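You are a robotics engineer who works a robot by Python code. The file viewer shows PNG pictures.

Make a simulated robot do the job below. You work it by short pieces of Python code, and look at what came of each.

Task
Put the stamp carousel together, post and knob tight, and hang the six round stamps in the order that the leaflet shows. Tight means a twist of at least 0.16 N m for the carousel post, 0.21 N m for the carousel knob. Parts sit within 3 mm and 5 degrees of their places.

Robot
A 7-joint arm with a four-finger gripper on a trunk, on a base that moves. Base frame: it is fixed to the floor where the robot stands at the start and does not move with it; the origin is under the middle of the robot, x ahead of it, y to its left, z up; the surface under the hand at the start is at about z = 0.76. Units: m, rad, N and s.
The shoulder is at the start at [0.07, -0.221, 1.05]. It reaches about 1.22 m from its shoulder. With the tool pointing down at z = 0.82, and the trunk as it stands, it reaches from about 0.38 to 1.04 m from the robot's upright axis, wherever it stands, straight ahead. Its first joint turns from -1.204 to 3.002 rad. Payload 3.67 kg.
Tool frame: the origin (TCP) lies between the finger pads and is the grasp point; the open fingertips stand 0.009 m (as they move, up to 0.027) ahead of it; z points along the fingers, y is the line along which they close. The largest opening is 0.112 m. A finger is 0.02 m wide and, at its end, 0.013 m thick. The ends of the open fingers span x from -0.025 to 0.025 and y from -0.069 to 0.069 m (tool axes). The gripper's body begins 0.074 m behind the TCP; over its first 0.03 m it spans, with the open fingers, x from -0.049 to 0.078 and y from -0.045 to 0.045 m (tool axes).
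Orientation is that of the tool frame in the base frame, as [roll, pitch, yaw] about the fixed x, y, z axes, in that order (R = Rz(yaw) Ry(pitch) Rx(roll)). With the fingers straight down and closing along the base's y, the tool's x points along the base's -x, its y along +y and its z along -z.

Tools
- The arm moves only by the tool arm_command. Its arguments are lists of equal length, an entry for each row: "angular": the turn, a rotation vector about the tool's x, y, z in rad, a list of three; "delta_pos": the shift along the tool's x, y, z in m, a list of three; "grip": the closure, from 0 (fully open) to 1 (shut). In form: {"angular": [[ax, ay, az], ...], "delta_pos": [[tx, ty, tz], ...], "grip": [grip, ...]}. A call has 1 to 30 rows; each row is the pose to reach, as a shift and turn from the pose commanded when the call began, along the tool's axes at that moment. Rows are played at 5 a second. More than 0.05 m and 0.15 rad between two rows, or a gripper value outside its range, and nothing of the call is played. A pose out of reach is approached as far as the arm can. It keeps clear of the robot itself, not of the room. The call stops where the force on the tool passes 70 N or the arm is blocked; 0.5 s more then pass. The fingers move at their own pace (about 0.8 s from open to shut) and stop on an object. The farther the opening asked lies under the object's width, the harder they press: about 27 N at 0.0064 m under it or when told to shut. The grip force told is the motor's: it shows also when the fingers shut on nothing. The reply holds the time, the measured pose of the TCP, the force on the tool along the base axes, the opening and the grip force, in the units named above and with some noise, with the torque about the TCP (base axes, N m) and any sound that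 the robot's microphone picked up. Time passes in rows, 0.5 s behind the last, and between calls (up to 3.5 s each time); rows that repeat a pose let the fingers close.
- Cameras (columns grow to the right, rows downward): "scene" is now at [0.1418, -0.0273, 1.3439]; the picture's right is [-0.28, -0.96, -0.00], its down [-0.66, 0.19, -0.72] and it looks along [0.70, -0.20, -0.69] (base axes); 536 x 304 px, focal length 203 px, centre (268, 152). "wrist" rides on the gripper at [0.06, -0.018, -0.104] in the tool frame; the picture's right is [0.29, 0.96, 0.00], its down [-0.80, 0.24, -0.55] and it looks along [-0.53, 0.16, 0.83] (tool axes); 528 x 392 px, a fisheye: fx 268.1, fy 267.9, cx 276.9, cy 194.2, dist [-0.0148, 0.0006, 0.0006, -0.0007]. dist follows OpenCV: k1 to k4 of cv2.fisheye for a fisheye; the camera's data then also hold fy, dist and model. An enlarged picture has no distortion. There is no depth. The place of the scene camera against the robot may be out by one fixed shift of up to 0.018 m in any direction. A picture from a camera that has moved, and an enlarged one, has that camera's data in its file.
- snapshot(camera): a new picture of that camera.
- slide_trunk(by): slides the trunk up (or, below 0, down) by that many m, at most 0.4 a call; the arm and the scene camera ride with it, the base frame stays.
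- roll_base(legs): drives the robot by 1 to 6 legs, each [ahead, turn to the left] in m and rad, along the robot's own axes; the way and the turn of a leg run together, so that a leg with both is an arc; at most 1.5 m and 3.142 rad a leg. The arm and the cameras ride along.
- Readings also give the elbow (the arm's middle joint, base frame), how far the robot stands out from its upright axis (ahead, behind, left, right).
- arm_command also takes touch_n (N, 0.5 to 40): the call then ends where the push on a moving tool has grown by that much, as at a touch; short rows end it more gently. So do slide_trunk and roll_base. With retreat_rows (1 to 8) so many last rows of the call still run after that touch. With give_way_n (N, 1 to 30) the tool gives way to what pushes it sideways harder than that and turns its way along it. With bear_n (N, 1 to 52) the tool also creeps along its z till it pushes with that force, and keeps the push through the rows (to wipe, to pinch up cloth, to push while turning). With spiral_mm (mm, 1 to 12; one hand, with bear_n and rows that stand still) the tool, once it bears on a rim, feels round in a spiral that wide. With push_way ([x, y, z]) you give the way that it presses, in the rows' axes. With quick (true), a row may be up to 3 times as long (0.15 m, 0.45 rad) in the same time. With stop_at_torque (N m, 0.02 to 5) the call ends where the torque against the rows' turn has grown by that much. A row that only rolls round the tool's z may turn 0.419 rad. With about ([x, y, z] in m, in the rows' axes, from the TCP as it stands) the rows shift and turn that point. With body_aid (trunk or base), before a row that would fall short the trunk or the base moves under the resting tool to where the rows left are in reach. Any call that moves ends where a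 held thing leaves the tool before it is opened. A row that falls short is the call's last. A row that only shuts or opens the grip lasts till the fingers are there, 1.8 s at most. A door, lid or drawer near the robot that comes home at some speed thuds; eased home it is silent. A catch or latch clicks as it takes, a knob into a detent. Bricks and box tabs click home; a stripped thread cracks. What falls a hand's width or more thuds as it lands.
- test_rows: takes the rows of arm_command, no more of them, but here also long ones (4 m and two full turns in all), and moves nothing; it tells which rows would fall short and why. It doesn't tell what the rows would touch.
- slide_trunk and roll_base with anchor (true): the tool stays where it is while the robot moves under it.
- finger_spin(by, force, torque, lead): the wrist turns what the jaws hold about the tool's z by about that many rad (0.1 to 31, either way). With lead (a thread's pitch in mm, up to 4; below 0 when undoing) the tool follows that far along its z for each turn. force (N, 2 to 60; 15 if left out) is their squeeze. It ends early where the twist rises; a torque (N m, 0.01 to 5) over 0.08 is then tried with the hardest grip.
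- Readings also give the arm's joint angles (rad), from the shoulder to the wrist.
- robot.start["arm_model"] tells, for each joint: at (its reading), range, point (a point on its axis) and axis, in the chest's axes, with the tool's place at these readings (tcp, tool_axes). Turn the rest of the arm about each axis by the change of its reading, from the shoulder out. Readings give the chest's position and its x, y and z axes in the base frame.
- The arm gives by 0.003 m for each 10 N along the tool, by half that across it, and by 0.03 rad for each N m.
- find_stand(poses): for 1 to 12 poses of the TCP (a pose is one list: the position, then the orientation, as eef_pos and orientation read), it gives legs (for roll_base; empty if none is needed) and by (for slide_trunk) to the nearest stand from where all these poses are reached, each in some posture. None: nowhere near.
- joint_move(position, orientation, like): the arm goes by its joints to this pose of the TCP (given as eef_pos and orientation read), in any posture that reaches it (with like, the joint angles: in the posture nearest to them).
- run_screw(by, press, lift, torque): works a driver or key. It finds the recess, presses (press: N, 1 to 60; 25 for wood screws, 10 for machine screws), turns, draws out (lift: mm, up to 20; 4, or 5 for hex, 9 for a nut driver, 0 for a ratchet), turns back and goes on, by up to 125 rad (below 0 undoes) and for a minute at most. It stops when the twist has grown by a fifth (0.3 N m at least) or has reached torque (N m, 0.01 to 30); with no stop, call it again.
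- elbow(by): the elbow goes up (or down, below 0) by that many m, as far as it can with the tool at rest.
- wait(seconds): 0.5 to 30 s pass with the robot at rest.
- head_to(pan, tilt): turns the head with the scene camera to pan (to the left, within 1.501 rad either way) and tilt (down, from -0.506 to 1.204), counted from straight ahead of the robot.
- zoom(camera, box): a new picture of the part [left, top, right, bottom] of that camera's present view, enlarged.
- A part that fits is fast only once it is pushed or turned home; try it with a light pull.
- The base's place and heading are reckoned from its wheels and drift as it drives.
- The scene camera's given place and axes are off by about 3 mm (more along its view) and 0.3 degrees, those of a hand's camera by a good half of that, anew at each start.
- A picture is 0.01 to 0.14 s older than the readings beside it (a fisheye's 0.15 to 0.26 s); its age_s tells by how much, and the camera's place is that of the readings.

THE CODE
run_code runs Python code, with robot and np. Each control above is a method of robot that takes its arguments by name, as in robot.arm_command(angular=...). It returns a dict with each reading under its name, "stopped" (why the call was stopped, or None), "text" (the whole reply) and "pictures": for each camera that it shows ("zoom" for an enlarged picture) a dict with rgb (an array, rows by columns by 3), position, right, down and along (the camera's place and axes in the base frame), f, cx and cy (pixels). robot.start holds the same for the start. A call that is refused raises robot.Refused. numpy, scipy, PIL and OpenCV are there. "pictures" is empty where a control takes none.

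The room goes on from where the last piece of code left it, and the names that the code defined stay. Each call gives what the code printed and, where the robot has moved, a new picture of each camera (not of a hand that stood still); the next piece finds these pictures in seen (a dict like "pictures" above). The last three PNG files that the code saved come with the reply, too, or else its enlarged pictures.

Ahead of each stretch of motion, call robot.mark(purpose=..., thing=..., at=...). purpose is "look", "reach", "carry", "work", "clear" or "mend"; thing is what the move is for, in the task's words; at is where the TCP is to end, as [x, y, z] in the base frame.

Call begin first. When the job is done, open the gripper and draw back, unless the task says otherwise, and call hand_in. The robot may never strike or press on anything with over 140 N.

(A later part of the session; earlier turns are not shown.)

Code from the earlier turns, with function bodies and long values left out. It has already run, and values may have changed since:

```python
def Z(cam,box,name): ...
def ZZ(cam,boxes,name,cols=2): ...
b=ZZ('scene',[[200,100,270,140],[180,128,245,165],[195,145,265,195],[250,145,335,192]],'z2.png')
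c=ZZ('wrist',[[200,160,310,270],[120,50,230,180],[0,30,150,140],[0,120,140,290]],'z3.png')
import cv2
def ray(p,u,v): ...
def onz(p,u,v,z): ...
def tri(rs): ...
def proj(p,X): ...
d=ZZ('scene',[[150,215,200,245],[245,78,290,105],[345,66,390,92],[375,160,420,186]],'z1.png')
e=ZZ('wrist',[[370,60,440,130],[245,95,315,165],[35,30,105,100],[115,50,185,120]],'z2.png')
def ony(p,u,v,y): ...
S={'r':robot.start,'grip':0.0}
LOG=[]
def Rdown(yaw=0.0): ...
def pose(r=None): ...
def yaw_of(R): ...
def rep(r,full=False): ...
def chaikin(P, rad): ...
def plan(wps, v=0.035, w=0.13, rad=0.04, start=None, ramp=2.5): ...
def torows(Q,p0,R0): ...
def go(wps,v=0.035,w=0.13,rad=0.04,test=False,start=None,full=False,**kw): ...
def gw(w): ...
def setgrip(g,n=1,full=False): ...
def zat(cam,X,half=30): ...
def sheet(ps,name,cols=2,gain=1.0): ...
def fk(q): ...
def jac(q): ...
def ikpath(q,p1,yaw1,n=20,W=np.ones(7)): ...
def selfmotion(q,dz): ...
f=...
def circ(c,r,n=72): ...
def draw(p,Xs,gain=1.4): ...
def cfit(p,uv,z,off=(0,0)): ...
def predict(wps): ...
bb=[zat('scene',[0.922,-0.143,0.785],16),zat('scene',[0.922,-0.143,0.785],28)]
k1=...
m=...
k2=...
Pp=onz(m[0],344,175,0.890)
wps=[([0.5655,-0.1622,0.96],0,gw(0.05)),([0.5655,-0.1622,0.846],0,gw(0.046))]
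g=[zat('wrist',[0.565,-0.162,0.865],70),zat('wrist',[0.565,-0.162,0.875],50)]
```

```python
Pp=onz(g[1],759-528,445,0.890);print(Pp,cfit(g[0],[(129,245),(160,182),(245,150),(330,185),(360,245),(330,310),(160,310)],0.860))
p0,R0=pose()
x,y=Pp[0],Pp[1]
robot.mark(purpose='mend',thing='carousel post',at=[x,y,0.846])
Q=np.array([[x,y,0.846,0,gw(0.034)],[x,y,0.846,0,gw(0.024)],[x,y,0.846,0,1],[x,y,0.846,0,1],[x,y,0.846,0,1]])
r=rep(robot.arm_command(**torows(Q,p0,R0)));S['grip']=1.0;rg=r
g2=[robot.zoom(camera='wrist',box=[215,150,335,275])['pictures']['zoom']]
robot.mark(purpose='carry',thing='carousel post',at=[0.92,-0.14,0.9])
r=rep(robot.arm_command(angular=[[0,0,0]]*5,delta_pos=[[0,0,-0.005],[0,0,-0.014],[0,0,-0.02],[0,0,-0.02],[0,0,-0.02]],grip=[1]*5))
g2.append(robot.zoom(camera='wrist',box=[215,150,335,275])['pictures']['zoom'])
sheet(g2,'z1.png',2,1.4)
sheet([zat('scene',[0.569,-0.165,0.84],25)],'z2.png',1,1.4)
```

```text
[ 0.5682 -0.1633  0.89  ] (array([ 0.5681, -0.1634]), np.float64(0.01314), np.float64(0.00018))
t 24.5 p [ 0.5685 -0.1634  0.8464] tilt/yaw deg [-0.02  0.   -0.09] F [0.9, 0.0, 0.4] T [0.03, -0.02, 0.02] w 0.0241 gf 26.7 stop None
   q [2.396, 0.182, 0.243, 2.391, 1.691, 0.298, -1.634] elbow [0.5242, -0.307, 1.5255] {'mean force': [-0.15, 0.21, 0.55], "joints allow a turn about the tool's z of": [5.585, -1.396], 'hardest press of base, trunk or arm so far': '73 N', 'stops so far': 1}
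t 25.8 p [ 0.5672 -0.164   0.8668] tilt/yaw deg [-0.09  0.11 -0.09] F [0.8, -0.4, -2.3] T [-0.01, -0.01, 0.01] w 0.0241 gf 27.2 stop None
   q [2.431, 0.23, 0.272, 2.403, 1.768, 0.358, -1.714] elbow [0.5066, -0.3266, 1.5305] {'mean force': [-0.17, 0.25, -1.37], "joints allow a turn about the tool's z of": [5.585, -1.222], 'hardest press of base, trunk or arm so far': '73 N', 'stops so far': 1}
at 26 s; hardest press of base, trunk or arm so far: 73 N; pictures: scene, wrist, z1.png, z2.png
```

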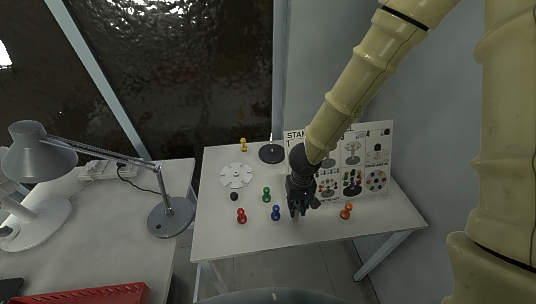

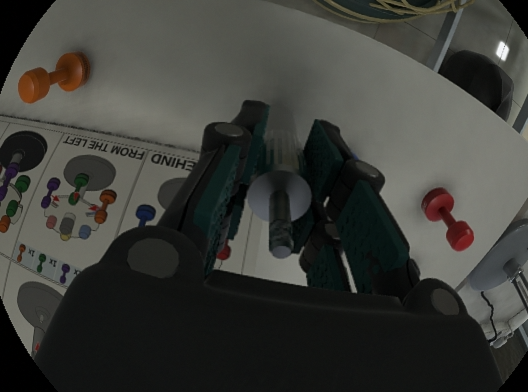

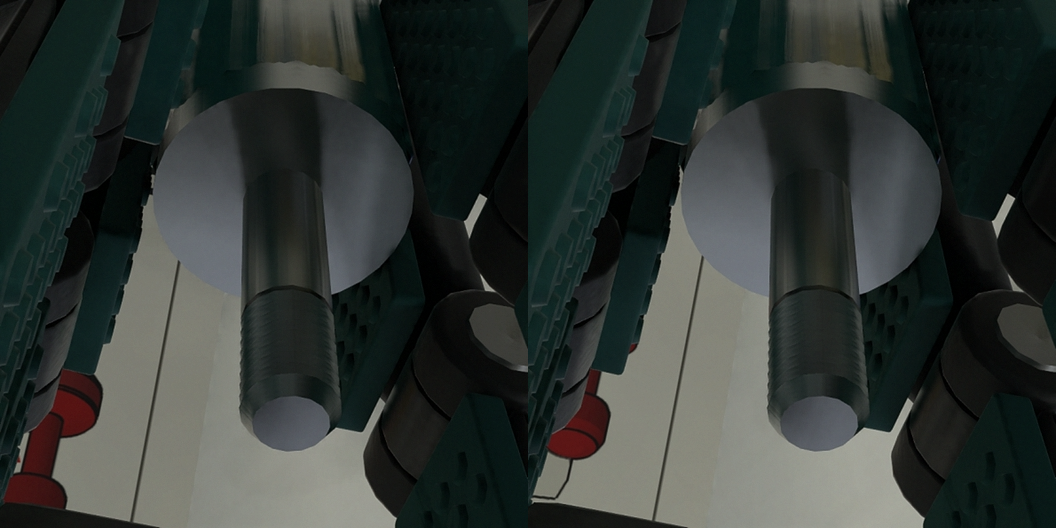

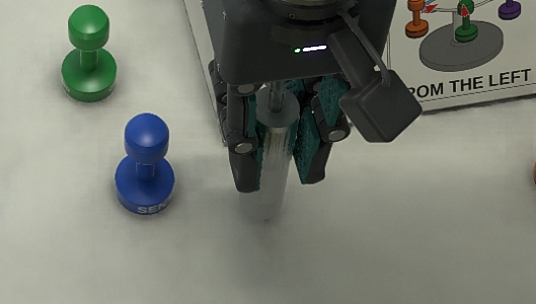

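```python
hs=zat('scene',[0.545,-0.175,0.97],32)
sheet([cv2.resize(hs['rgb'],None,fx=2,fy=2),cv2.resize(k2[1]['rgb'],None,fx=2,fy=2)],'z1.png',1,1.8)
pg,Rg=pose(rg)
for z in (0.889,0.890,0.892):
    T=onz(g2[0],291,423,z);cs=cfit(g2[0],[(153,195),(190,120),(283,88),(375,120),(413,195),(375,272),(190,270)],z-0.03)
    print(z,Rg.inv().apply(T-pg),Rg.inv().apply(np.r_[cs[0],z-0.03]-pg),cs[1:])
```

```text
0.889 [-0.0004  0.0002 -0.0426] [-0.     -0.0004 -0.0126] (np.float64(0.01324), np.float64(8e-05))
0.89 [ 0.0006 -0.0002 -0.0436] [ 0.0006 -0.0006 -0.0136] (np.float64(0.01309), np.float64(8e-05))
0.892 [ 0.0026 -0.0008 -0.0456] [ 0.002  -0.001  -0.0156] (np.float64(0.0128), np.float64(8e-05))
at 26 s; hardest press of base, trunk or arm so far: 73 N; pictures: z1.png
```

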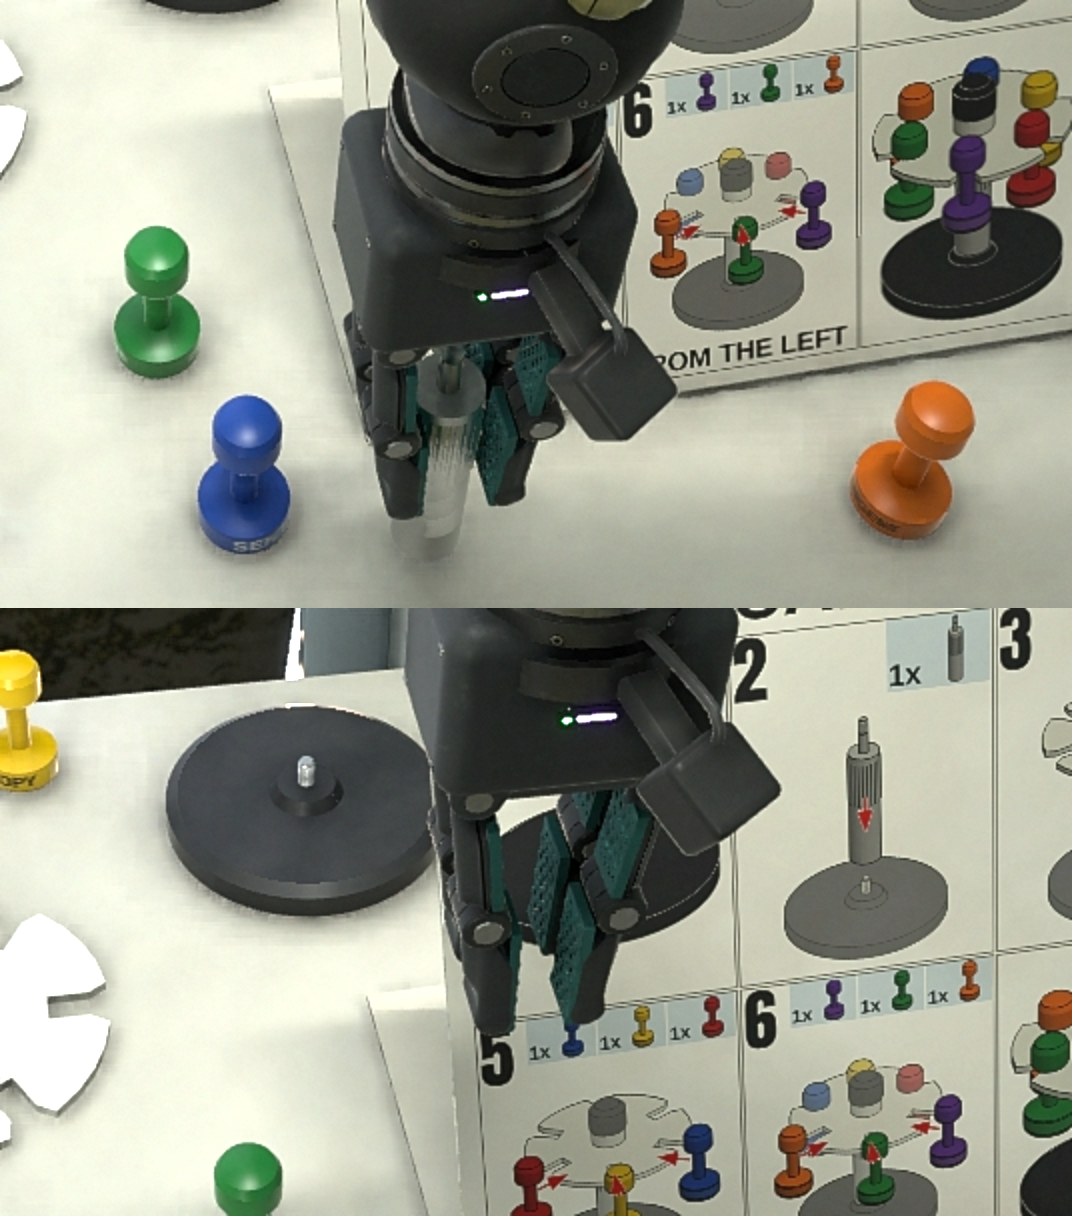

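```python
wps=[([0.568,-0.16,0.96],0),([0.64,-0.055,0.965],0),([0.86,-0.055,0.96],0),([0.905,-0.105,0.945],0)]
predict(wps)
robot.mark(purpose='carry',thing='carousel post',at=[0.921,-0.14,0.885])
r=go(wps,v=0.032,rad=0.05)
n1=[zat('wrist',[0.921,-0.14,0.79],25),zat('wrist',[0.921,-0.14,0.78],75)]
sheet(n1,'z1.png',2,1.6)
```

```text
pred [ 0.568 -0.16   0.96 ] [ 2.59  0.4   0.39  2.42  2.03  0.6  -1.95] elbow [ 0.431 -0.412  1.568] margin 0.09
  pred [ 0.64  -0.055  0.965] [ 2.46  0.27  0.58  2.2   2.17  0.68 -1.95] elbow [ 0.493 -0.339  1.546] margin 0.31
  pred [ 0.86  -0.055  0.96 ] [ 2.2   0.27  0.65  1.66  2.27  0.93 -2.29] elbow [ 0.576 -0.338  1.448] margin 0.59
  pred [ 0.905 -0.105  0.945] [ 2.14  0.31  0.63  1.55  2.26  0.97 -2.4 ] elbow [ 0.586 -0.361  1.42 ] margin 0.6
t 29.8 p [ 0.905  -0.1039  0.9446] tilt/yaw deg [ 0.09 -0.29 -0.03] F [0.7, 0.6, -2.0] T [0.01, 0.02, -0.01] w 0.0241 gf 26.4 stop None
   q [2.145, 0.316, 0.635, 1.555, 2.26, 0.963, -2.389] elbow [0.5848, -0.3615, 1.4184] {"joints allow a turn about the tool's z of": [5.76, -0.698], 'hardest press of base, trunk or arm so far': '73 N', 'stops so far': 1}
at 30 s; hardest press of base, trunk or arm so far: 73 N; pictures: scene, wrist, z1.png
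```

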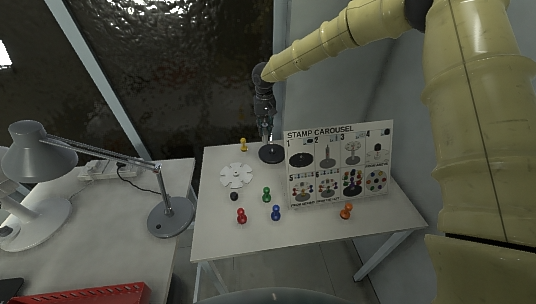

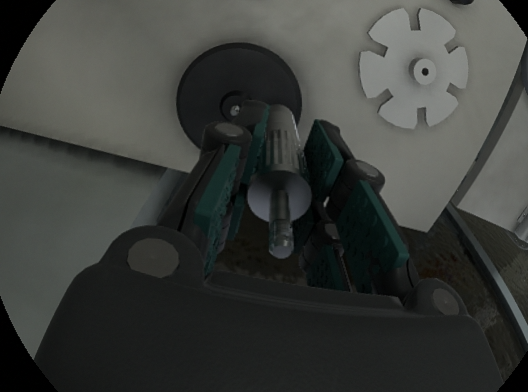

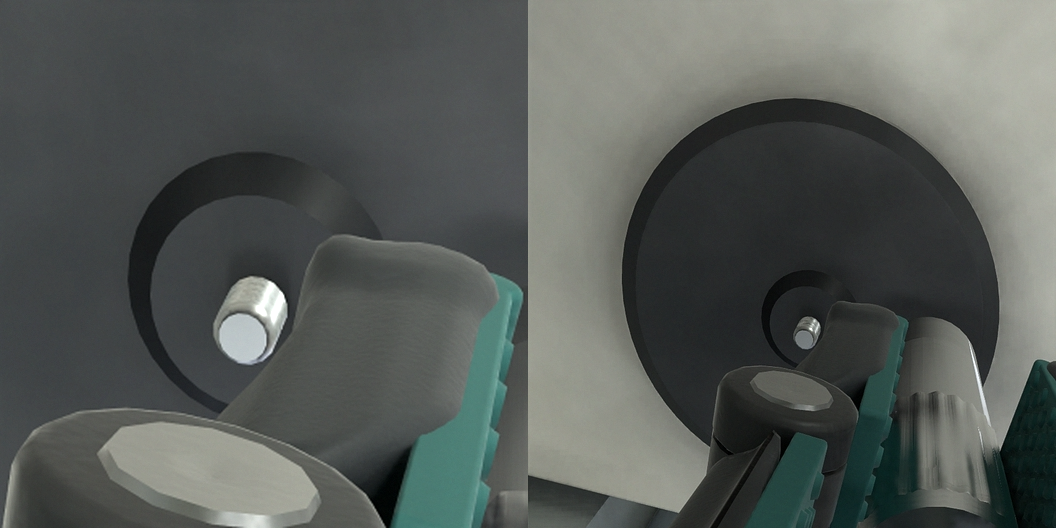

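```python
w3=seen['wrist'];s3=seen['scene']
for z in (0.79,0.795,0.80,0.805):
    print(z,onz(n1[0],243,338,z),cfit(n1[0],[(219,338),(243,313),(267,338),(243,363)],z)[1])
for z in (0.78,0.785,0.79): print(z,'boss top',cfit(n1[0],[(150,290),(175,227),(240,195),(300,212),(330,236),(175,360),(225,403)],z))
for z in (0.775,0.78): print(z,'boss foot',cfit(n1[0],[(128,280),(165,188),(250,152),(330,178),(381,238),(160,368),(218,413)],z),cfit(n1[1],[(636,275),(690,160),(795,121),(920,175),(990,300)],z,(528,0)))
def ortho(p,z=0.76,x=(0.45,1.1),y=(-0.7,0.25),res=0.001):
    xs=np.arange(x[1],x[0],-res);ys=np.arange(y[1],y[0],-res)
    X,Y=np.meshgrid(xs,ys,indexing='ij');P=np.stack([X.ravel(),Y.ravel(),np.full(X.size,z)],1)
    uv=proj(p,P).astype(np.float32);uv[(P-p['position'])@p['along']<=0]=-1
    return cv2.remap(p['rgb'],uv[:,0].reshape(X.shape),uv[:,1].reshape(X.shape),cv2.INTER_LINEAR)
sheet([ortho(w3),ortho(s3,0.767)],'z2.png',1,1.6)
n2=[zat('wrist',[0.817,0.04,0.77],65),zat('wrist',[0.817,0.04,0.777],25)]
sheet(n2,'z1.png',2,1.6)
n3=[zat('scene',[0.92,-0.12,0.84],25),zat('scene',[0.92,-0.12,0.98],40)]
sheet(n3,'z3.png',2,1.5)
```

```text
0.79 [ 0.9295 -0.1419  0.79  ] 0.00319
0.795 [ 0.9279 -0.1415  0.795 ] 0.00312
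0.8 [ 0.9262 -0.1411  0.8   ] 0.00306
0.805 [ 0.9246 -0.1408  0.805 ] 0.003
0.78 boss top (array([ 0.9281, -0.1419]), np.float64(0.014), np.float64(0.00031))
0.785 boss top (array([ 0.9265, -0.1415]), np.float64(0.01374), np.float64(0.00031))
0.79 boss top (array([ 0.925 , -0.1412]), np.float64(0.01347), np.float64(0.0003))
0.775 boss foot (array([ 0.9278, -0.1416]), np.float64(0.01814), np.float64(0.00011)) (array([ 0.9294, -0.1403]), np.float64(0.06423), np.float64(0.00109))
0.78 boss foot (array([ 0.9263, -0.1413]), np.float64(0.01781), np.float64(0.0001)) (array([ 0.9279, -0.14  ]), np.float64(0.06305), np.float64(0.00107))
at 30 s; hardest press of base, trunk or arm so far: 73 N; pictures: z2.png, z1.png, z3.png
```

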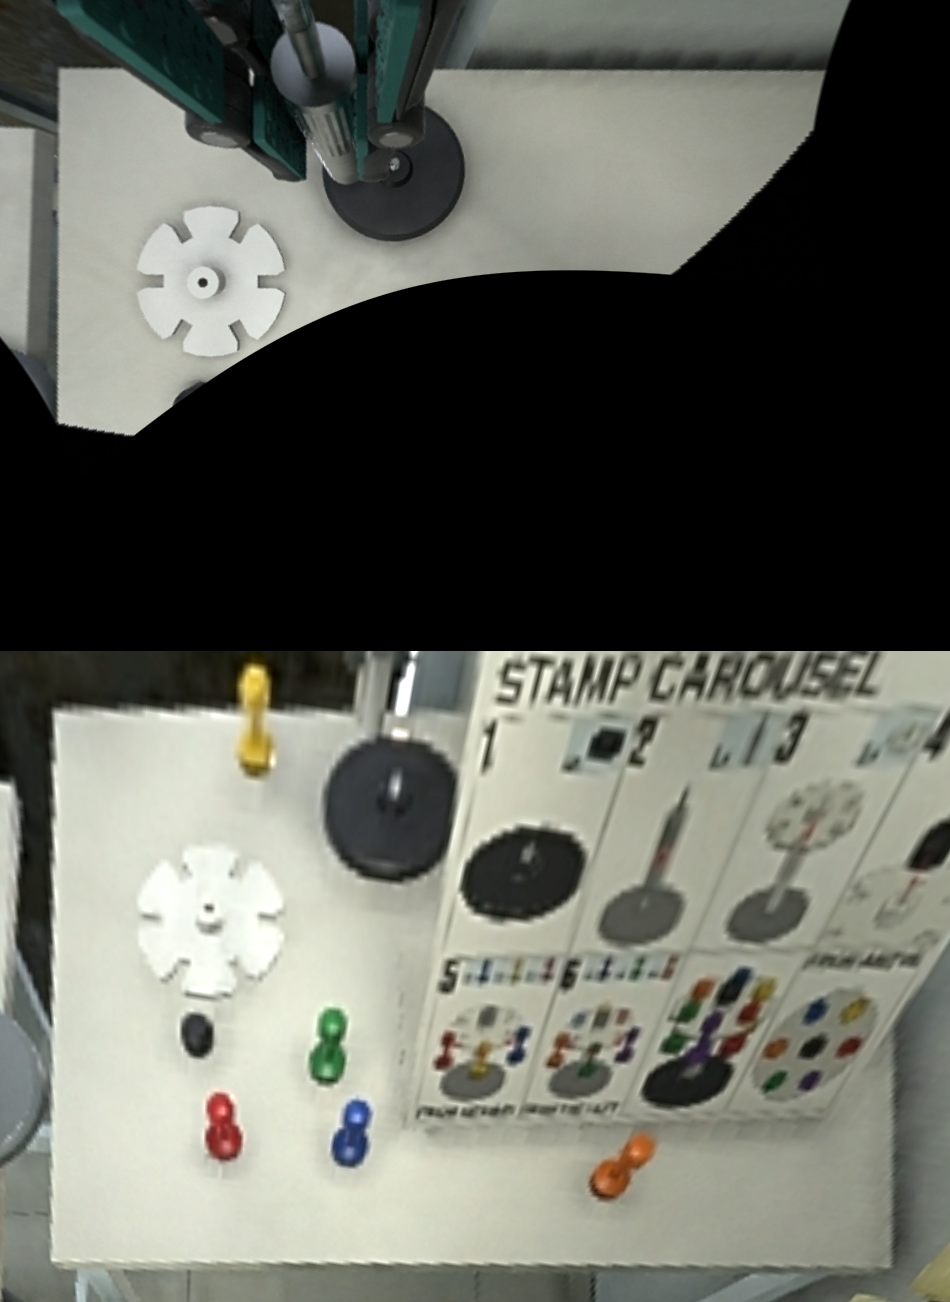

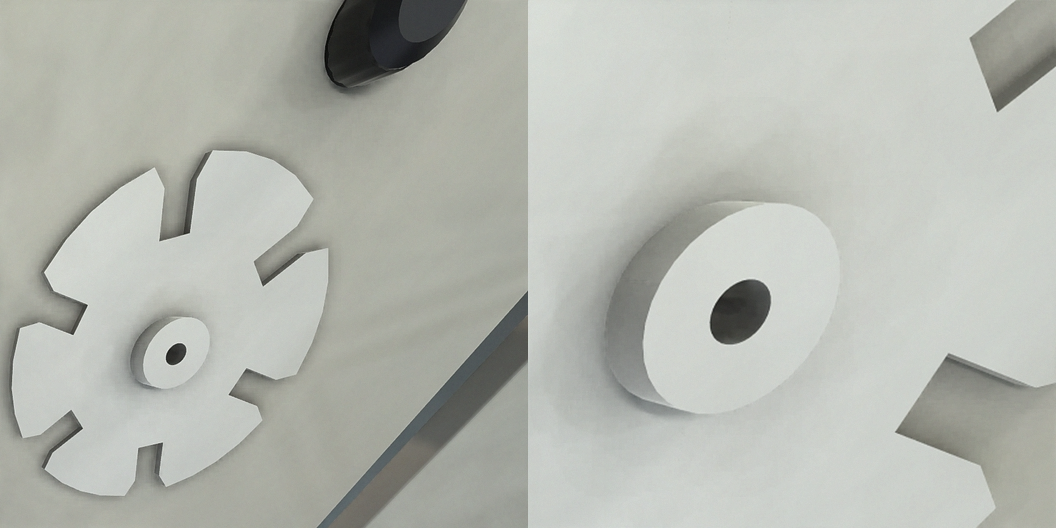

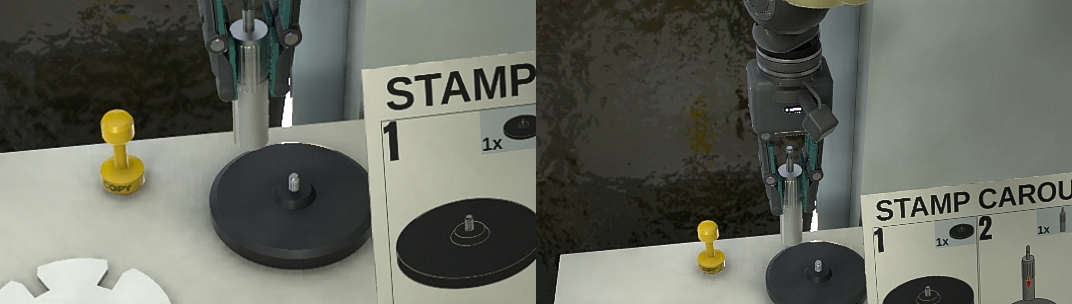

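```python
robot.mark(purpose='carry',thing='carousel post',at=[0.927,-0.1413,0.88])
r=go([([0.927,-0.1413,0.92],0),([0.927,-0.1413,0.8975],0)],v=0.022,rad=0.02)
o1=[zat('wrist',[0.927,-0.1413,0.80],30),zat('wrist',[0.927,-0.1413,0.79],90)]
sheet(o1,'z1.png',2,1.6)
o2=[zat('scene',[0.933,-0.1413,0.81],14)]
sheet([cv2.resize(o2[0]['rgb'],None,fx=2,fy=2)],'z2.png',1,1.6)
```

```text
t 32.2 p [ 0.9271 -0.1411  0.8998] tilt/yaw deg [ 0.09 -0.29 -0.03] F [0.1, 0.1, -0.7] T [-0.04, -0.02, -0.02] w 0.0241 gf 27.0 stop None
   q [2.075, 0.342, 0.611, 1.501, 2.232, 0.934, -2.443] elbow [0.5997, -0.3778, 1.3866] {"joints allow a turn about the tool's z of": [5.76, -0.698], 'hardest press of base, trunk or arm so far': '73 N', 'stops so far': 1}
at 32 s; hardest press of base, trunk or arm so far: 73 N; pictures: scene, wrist, z1.png, z2.png
```

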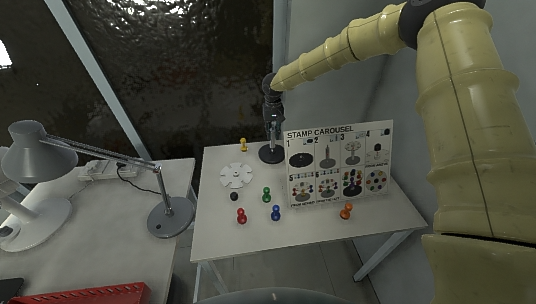

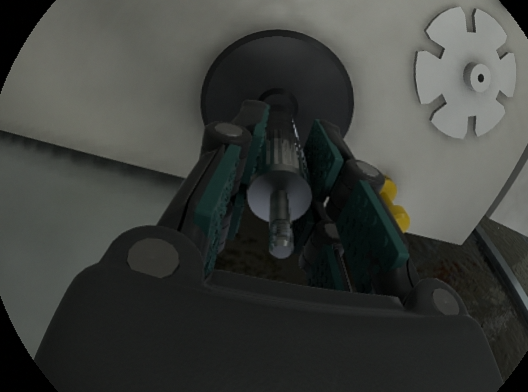

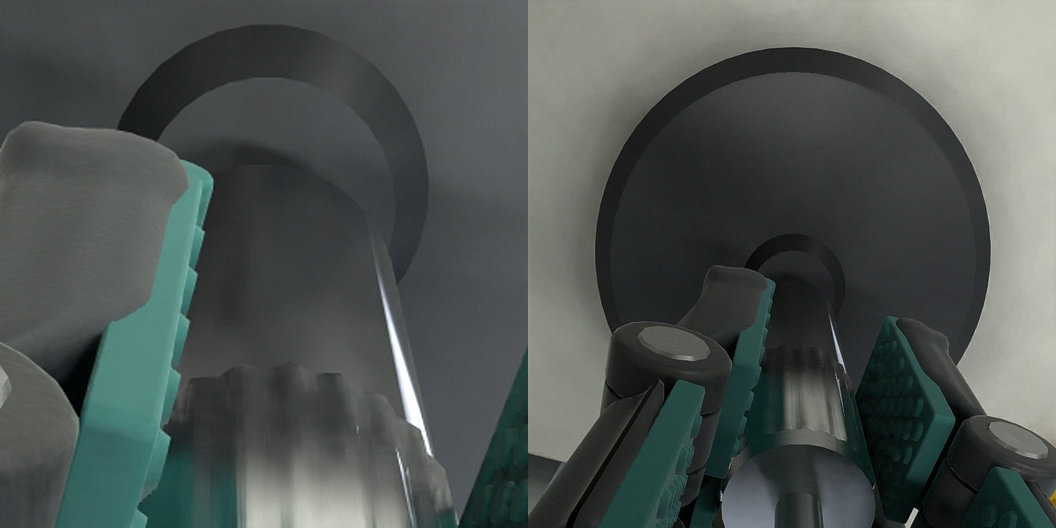

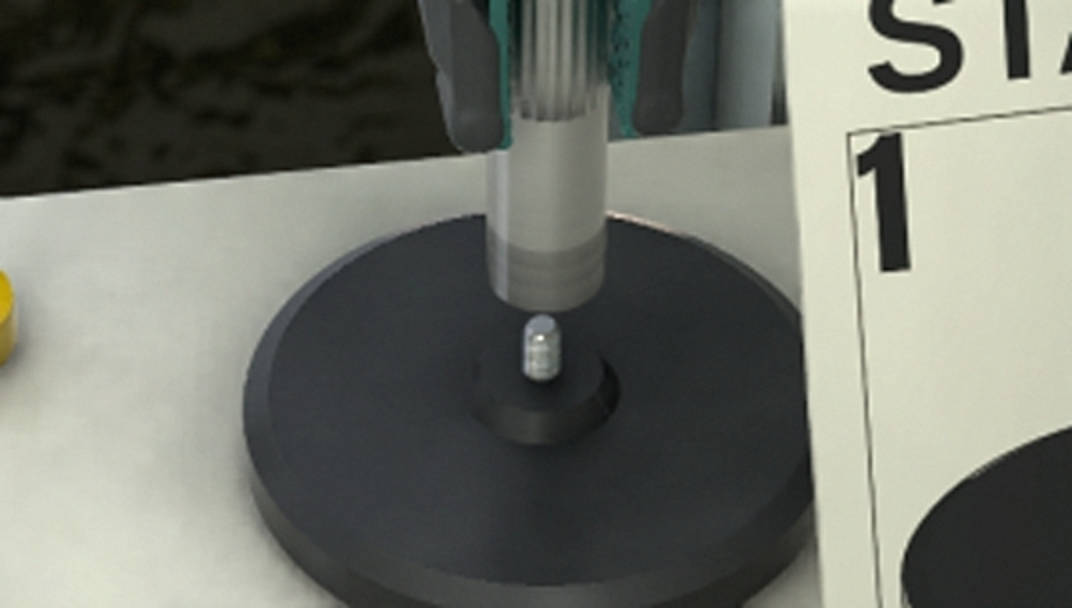

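```python
from scipy.optimize import least_squares
def mfit(views,x0,fix={}):
    # views: list of (p,uv,off); params cx,cy,z,r
    free=[i for i in range(4) if i not in fix]
    def full(x):
        a=np.array(x0,float);a[free]=x
        for k,v in fix.items():a[k]=v
        return a
    def res(x):
        a=full(x);o=[]
        for p,uv,off in views:
            for u,v in uv:o.append(np.linalg.norm(onz(p,u-off[0],v-off[1],a[2])[:2]-a[:2])-a[3])
        return np.array(o)*1000
    s=least_squares(res,np.array(x0,float)[free]);return full(s.x),np.abs(s.fun).max().round(2)
print('boss top',mfit([(n1[0],[(150,290),(175,227),(240,195),(300,212),(330,236),(175,360),(225,403)],(0,0)),(o1[0],[(159,138),(200,96),(265,77),(330,94),(378,142),(396,210),(391,248)],(0,0))],[0.927,-0.141,0.785,0.014]))
print('boss foot',mfit([(n1[0],[(128,280),(165,188),(250,152),(330,178),(381,238),(160,368),(218,413)],(0,0)),(o1[0],[(118,127),(170,60),(268,24),(360,53),(412,115),(428,185),(400,280)],(0,0))],[0.927,-0.141,0.785,0.018]))
p0,R0=pose();zb=p0[2]-0.0864
print('post foot',mfit([(o1[0],[(216,175),(262,164),(310,172),(345,193),(366,215)],(0,0))],[0.927,-0.141,zb,0.013],{2:zb,3:0.013}),p0+R0.apply([0,0,0.0864]))
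sheet([draw(o1[0],[circ(p0+R0.apply([0,0,0.0864]),0.013),circ([0.927,-0.1413,0.784],0.014)],1.8)],'z1.png',1)
```

```text
boss top (array([ 0.925 , -0.1416,  0.788 ,  0.0138]), np.float64(0.87))
boss foot (array([ 0.9251, -0.1416,  0.7818,  0.0178]), np.float64(0.96))
post foot (array([ 0.9256, -0.1419,  0.8134,  0.013 ]), np.float64(0.14)) [ 0.9275 -0.141   0.8134]
at 32 s; hardest press of base, trunk or arm so far: 73 N; pictures: z1.png
```

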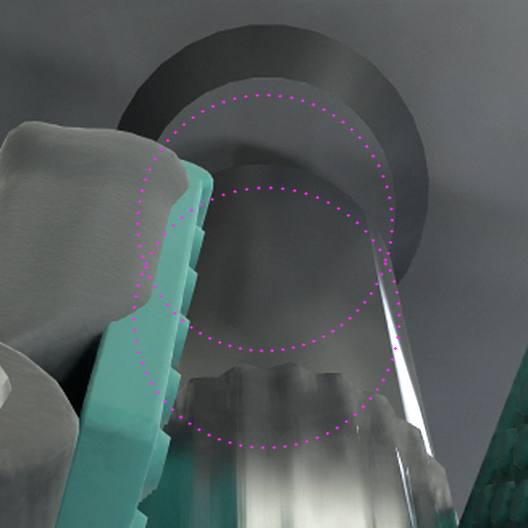

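```python
for z in (0.783,0.786): print('boss top',mfit([(o1[0],[(159,138),(200,96),(265,77),(330,94),(378,142),(396,210),(391,248)],(0,0))],[0.927,-0.141,z,0.014],{2:z}))
robot.mark(purpose='carry',thing='carousel post',at=[0.927,-0.141,0.878])
def rel(dw,n=4,grip=None,dyaw=0.0,hold=0,full=False,**kw):
    p0,R0=pose();d=R0.inv().apply(np.array(dw,float))
    R_=Rdown(yaw_of(R0)[2]);d=R_.inv().apply(np.array(dw,float))
    g0=S['grip'];g1=g0 if grip is None else grip
    ss=list(np.linspace(0,1,n+1)[1:])+[1.0]*hold
    r=robot.arm_command(angular=[[0,0,-dyaw*s] for s in ss],delta_pos=[(d*s).tolist() for s in ss],grip=[float(g0+(g1-g0)*s) for s in ss],**kw)
    S['grip']=g1
    return rep(r,full)
r=rel([0,0.0004,-0.026],n=10,touch_n=4,full=True)
o2=[zat('scene',[0.933,-0.1413,0.81],14)]
sheet([cv2.resize(o2[0]['rgb'],None,fx=2,fy=2)],'z2.png',1,1.6)
```

```text
boss top (array([ 0.9257, -0.1414,  0.783 ,  0.0143]), np.float64(0.08))
boss top (array([ 0.9249, -0.1416,  0.786 ,  0.0141]), np.float64(0.08))
time_s: 34.9
eef_pos: [0.9278, -0.1413, 0.8755]
orientation: [3.14, 0.005, 3.141]
wrist_force: [-1.5, 0.6, -1.4]
wrist_torque: [0.01, 0.0, -0.02]
grip_width: 0.0235
grasp_force: 26.5
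joint angles: [2.042, 0.34, 0.611, 1.491, 2.213, 0.913, -2.436]
elbow: [0.606, -0.3733, 1.3722]
joints allow a turn about the tool's z of: [5.76, -0.698]
trunk travel left (down, up): [-0.62, 0.22]
robot x, y, heading: [0.081, -0.0028, 0.002]
stands out: [0.917, 0.28, 0.3, 0.47]
chest position: [0.0786, -0.0005, 1.173]
chest axes: [[1.0, 0.0016, -0.0003], [-0.0016, 1.0, 0.0003], [0.0003, -0.0003, 1.0]]
head pan, tilt: [-0.152, 0.759]
hardest press of base, trunk or arm so far: 73 N
stops so far: 1
stopped in row 10: the force on the tool changed by as much as was asked; the commanded pose now lies on the row's line, as far along as the tool got
at 35 s; hardest press of base, trunk or arm so far: 73 N; pictures: scene, wrist, z2.png
```

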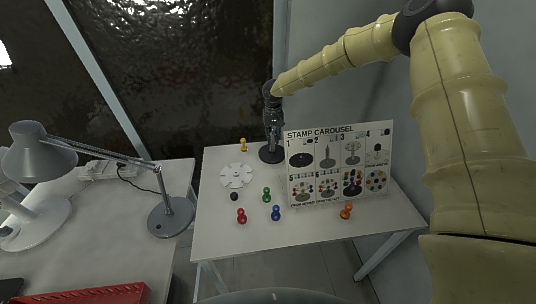

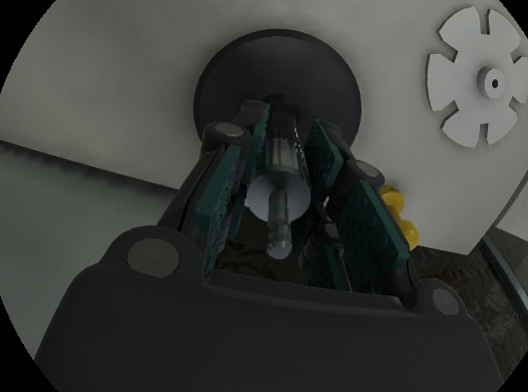

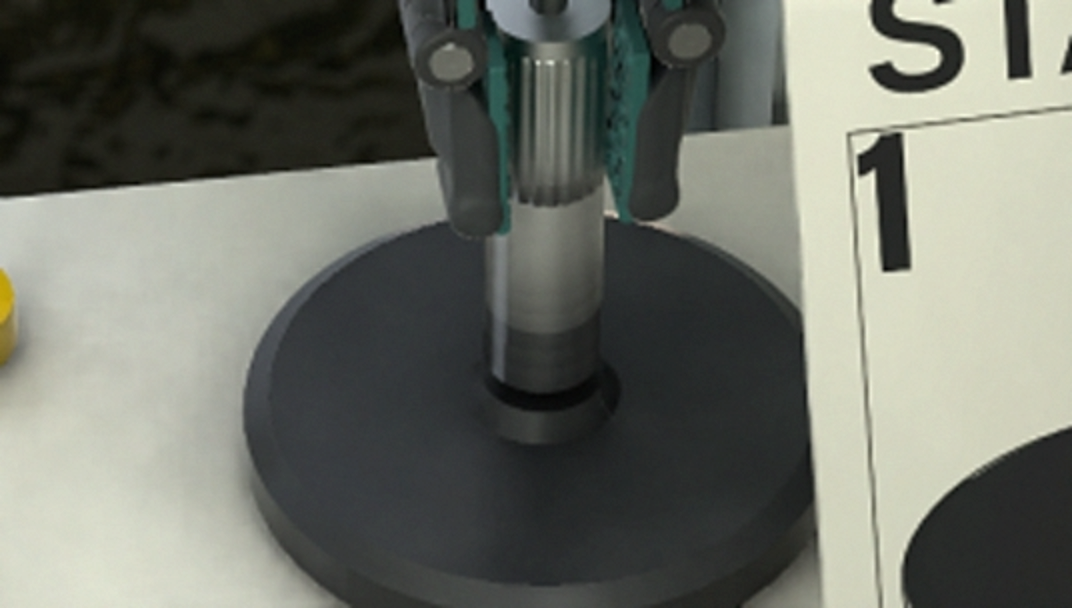

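```python
robot.mark(purpose='work',thing='carousel post',at=[0.927,-0.141,0.871])
ang=[0.15,0.45,0.8,1.15,1.5,1.8,2.0]
r=rep(robot.arm_command(angular=[[0,0,a] for a in ang],delta_pos=[[0,0,a/(2*np.pi)*0.00125] for a in ang],grip=[1]*len(ang),bear_n=3,stop_at_torque=0.15),True)
o2=[zat('scene',[0.933,-0.1413,0.81],14)]
sheet([cv2.resize(o2[0]['rgb'],None,fx=2,fy=2)],'z2.png',1,1.6)
```

```text
time_s: 36.9
eef_pos: [0.9283, -0.1406, 0.8751]
orientation: [3.139, -0.004, 1.144]
wrist_force: [2.9, 0.3, 0.5]
wrist_torque: [-0.02, -0.15, 0.0]
grip_width: 0.0235
grasp_force: 26.9
joint angles: [2.14, 0.15, 0.339, 1.489, 2.604, 0.761, -0.67]
elbow: [0.6022, -0.2865, 1.4185]
joints allow a turn about the tool's z of: [3.84, -2.618]
trunk travel left (down, up): [-0.62, 0.22]
robot x, y, heading: [0.081, -0.0028, 0.002]
stands out: [0.917, 0.28, 0.3, 0.367]
chest position: [0.0787, -0.0002, 1.1729]
chest axes: [[1.0, 0.0015, -0.0003], [-0.0015, 1.0, 0.0], [0.0003, 0.0, 1.0]]
head pan, tilt: [-0.152, 0.759]
hardest press of base, trunk or arm so far: 73 N
stops so far: 1
at 37 s; hardest press of base, trunk or arm so far: 73 N; pictures: scene, wrist, z2.png
```

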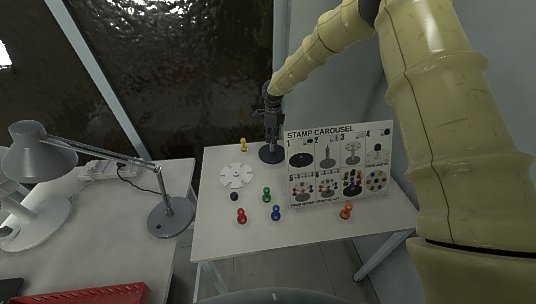

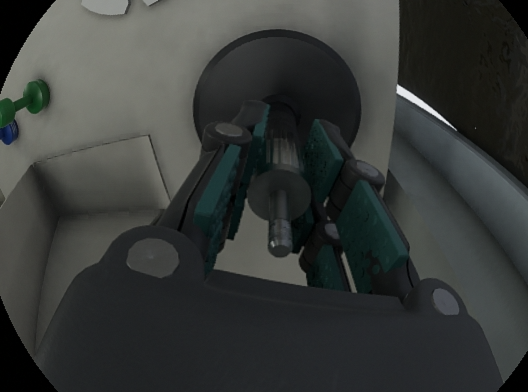

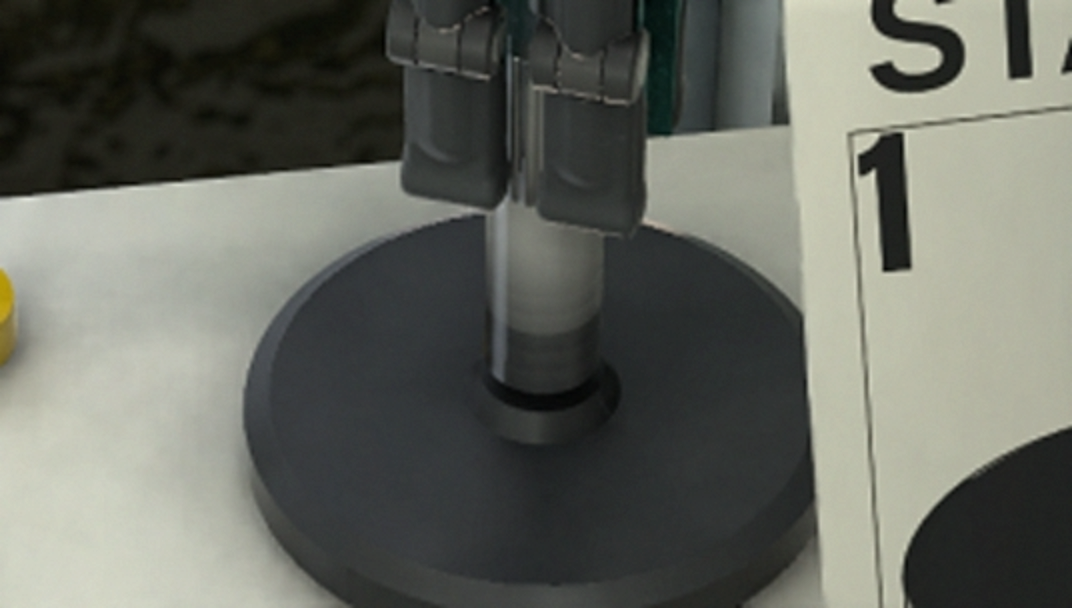

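```python
w4=seen['wrist']
robot.mark(purpose='work',thing='carousel post',at=[0.927,-0.141,0.871])
ang=[0.15,0.45,0.8,1.15,1.4,1.55]
r=rep(robot.arm_command(angular=[[0,0,a] for a in ang],delta_pos=[[0,0,a/(2*np.pi)*0.00125] for a in ang],grip=[1]*len(ang),bear_n=3,stop_at_torque=0.15))
w5=robot.snapshot(camera='wrist')['pictures']['wrist']
sheet([ortho(w4),ortho(w5)],'z1.png',1,1.6)
```

```text
t 38.8 p [ 0.9283 -0.1409  0.8747] tilt/yaw deg [ -0.03   0.17 156.51] F [2.9, -2.0, 0.2] T [-0.04, -0.03, 0.03] w 0.0235 gf 26.8 stop None
   q [2.173, 0.024, 0.187, 1.489, 2.882, 0.707, 0.696] elbow [0.5991, -0.2252, 1.4356] {"joints allow a turn about the tool's z of": [2.269, -4.189], 'hardest press of base, trunk or arm so far': '73 N', 'stops so far': 1}
at 39 s; hardest press of base, trunk or arm so far: 73 N; pictures: scene, wrist, z1.png
```

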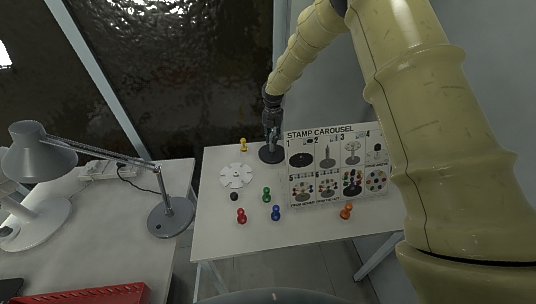

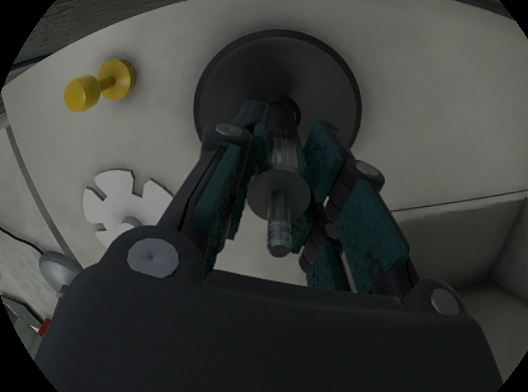

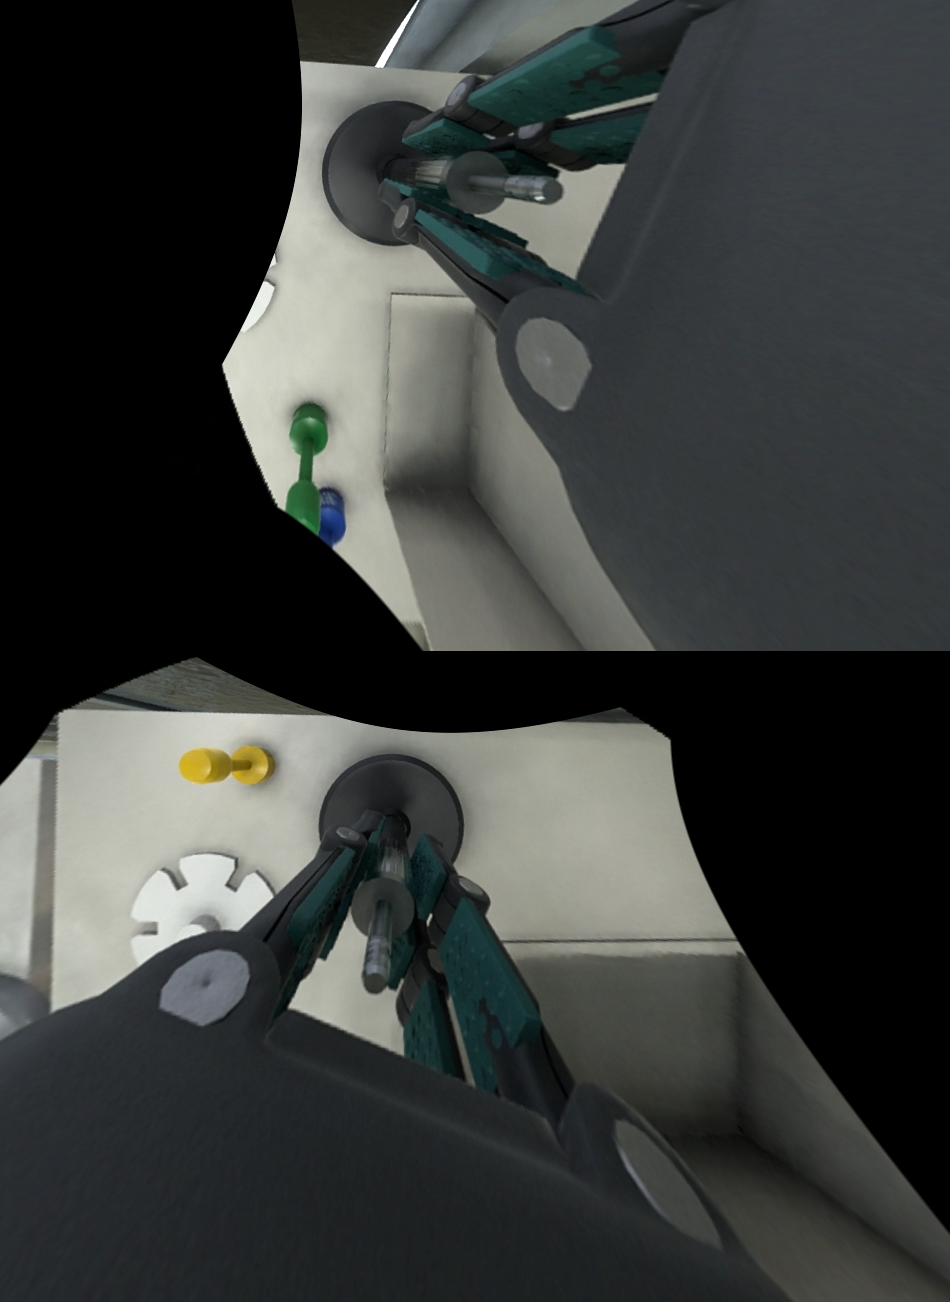

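```python
y1=[zat('wrist',[0.985,-0.002,0.80],45)]
pre=zat('scene',[0.933,-0.1413,0.81],14)
robot.mark(purpose='work',thing='carousel post',at=[0.927,-0.141,0.871])
r=rep(robot.finger_spin(by=25,force=15,torque=0.24,lead=1.25),True)
o2=[pre,zat('scene',[0.933,-0.1413,0.81],14)]
sheet([cv2.resize(p['rgb'],None,fx=2,fy=2) for p in o2],'z2.png',1,1.6)
```

```text
time_s: 97.9
eef_pos: [0.9274, -0.1406, 0.8682]
orientation: [-3.139, -0.003, 1.353]
wrist_force: [-0.2, 0.0, 0.9]
mean force: [-0.48, 0.35, 0.4]
wrist_torque: [0.0, 0.02, 0.0]
grip_width: 0.036
grasp_force: 0.1
joint angles: [1.82, 0.522, 1.014, 1.484, 1.848, 1.171, -0.508]
elbow: [0.6024, -0.452, 1.2712]
trunk travel left (down, up): [-0.62, 0.22]
robot x, y, heading: [0.081, -0.0028, 0.002]
stands out: [0.914, 0.28, 0.3, 0.552]
chest position: [0.0786, -0.0006, 1.173]
chest axes: [[1.0, 0.0015, -0.0002], [-0.0015, 1.0, 0.0004], [0.0002, -0.0004, 1.0]]
head pan, tilt: [-0.152, 0.759]
hardest press of base, trunk or arm so far: 73 N
stops so far: 1
fingers rolled: 21.258
strokes: 11
stopped: the twist at the wrist rose to the torque asked for
at 98 s; hardest press of base, trunk or arm so far: 73 N; pictures: scene, wrist, z2.png
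```

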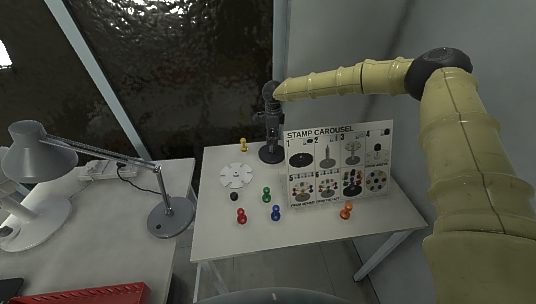

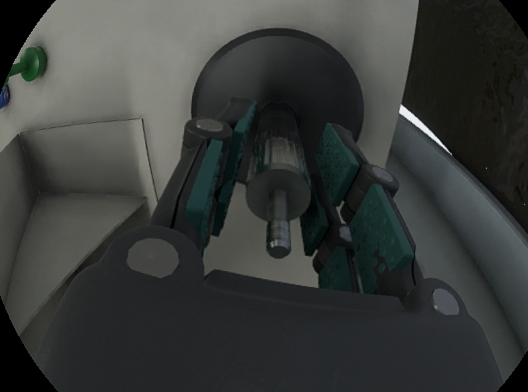

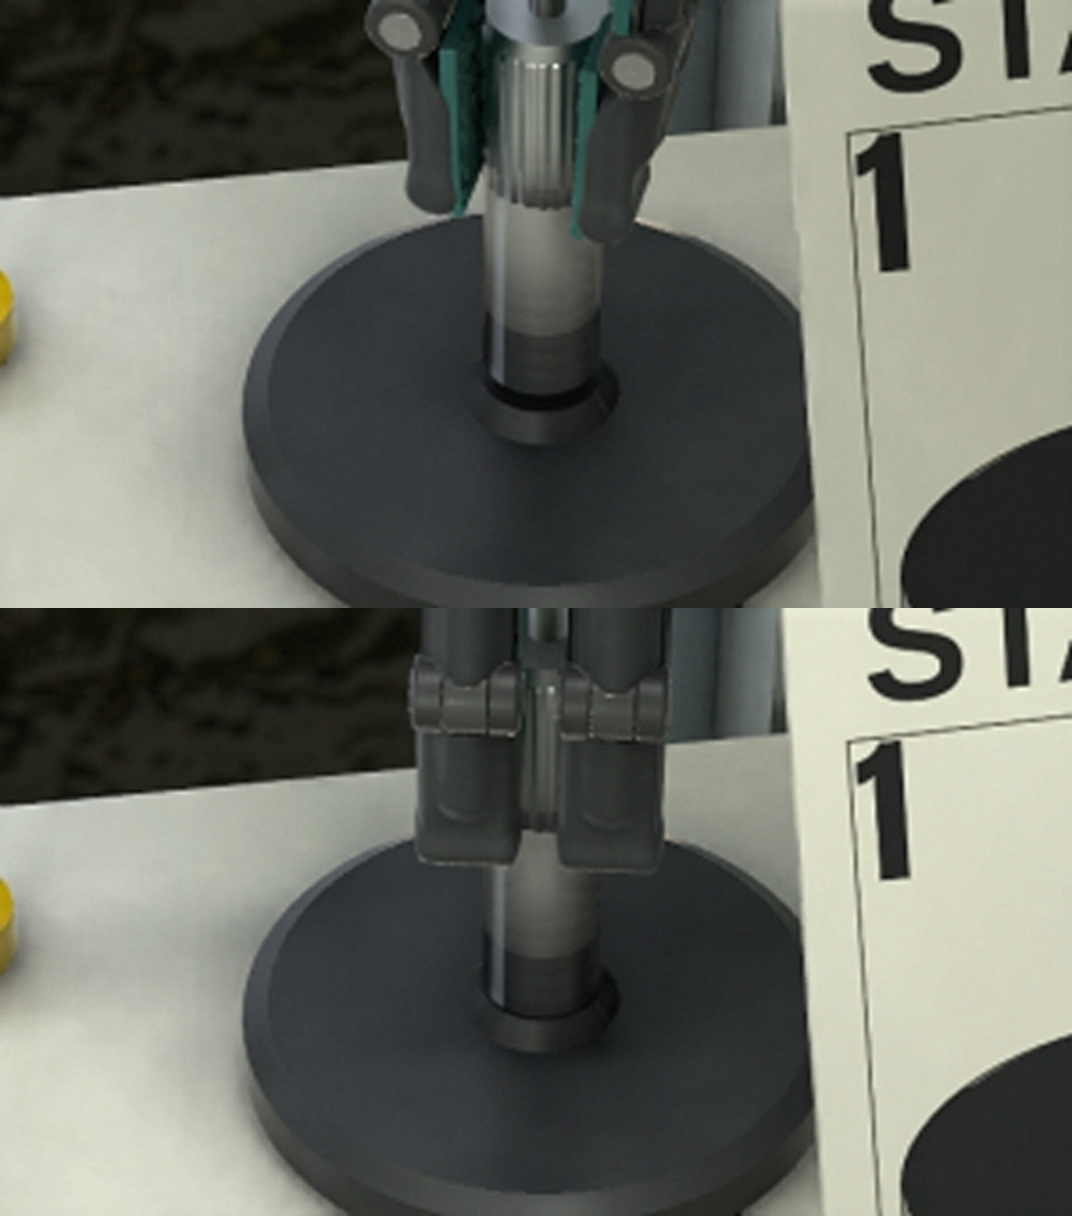

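```python
pv=[zat('wrist',[0.927,-0.141,0.90],55)];rpv=S['r']
S['grip']=gw(0.036);S['yaw']=yaw_of(pose()[1])[2]
wps=[([0.9274,-0.1406,0.975],np.radians(-55),gw(0.052))]
predict(wps+[([0.817,0.04,0.9],0),([0.817,0.04,0.795],0)])
robot.mark(purpose='clear',thing='carousel post',at=[0.927,-0.141,0.975])
r=go(wps,v=0.03)
pv.append(zat('wrist',[0.927,-0.141,0.90],35))
sheet(pv,'z1.png',2,1.6)
```

```text
pred [ 0.9274 -0.1406  0.975 ] [ 1.89  0.55  1.12  1.5   1.87  1.33 -1.34] elbow [ 0.59  -0.467  1.302] margin 0.68
  pred [0.817 0.04  0.9  ] [ 1.79  0.38  1.18  1.69  1.75  1.25 -1.9 ] elbow [ 0.636 -0.381  1.269] margin 0.76
  pred [0.817 0.04  0.795] [ 1.68  0.34  1.11  1.64  1.65  1.15 -1.88] elbow [ 0.648 -0.366  1.212] margin 0.75
t 100.0 p [ 0.9279 -0.1404  0.9754] tilt/yaw deg [  0.15  -0.29 -54.87] F [0.6, 0.5, 0.1] T [0.01, 0.03, -0.03] w 0.0503 gf 0.0 stop None
   q [1.895, 0.555, 1.119, 1.497, 1.868, 1.328, -1.339] elbow [0.5883, -0.4659, 1.3057] {"joints allow a turn about the tool's z of": [4.887, -1.571], 'hardest press of base, trunk or arm so far': '73 N', 'stops so far': 1}
at 100 s; hardest press of base, trunk or arm so far: 73 N; pictures: scene, wrist, z1.png
```

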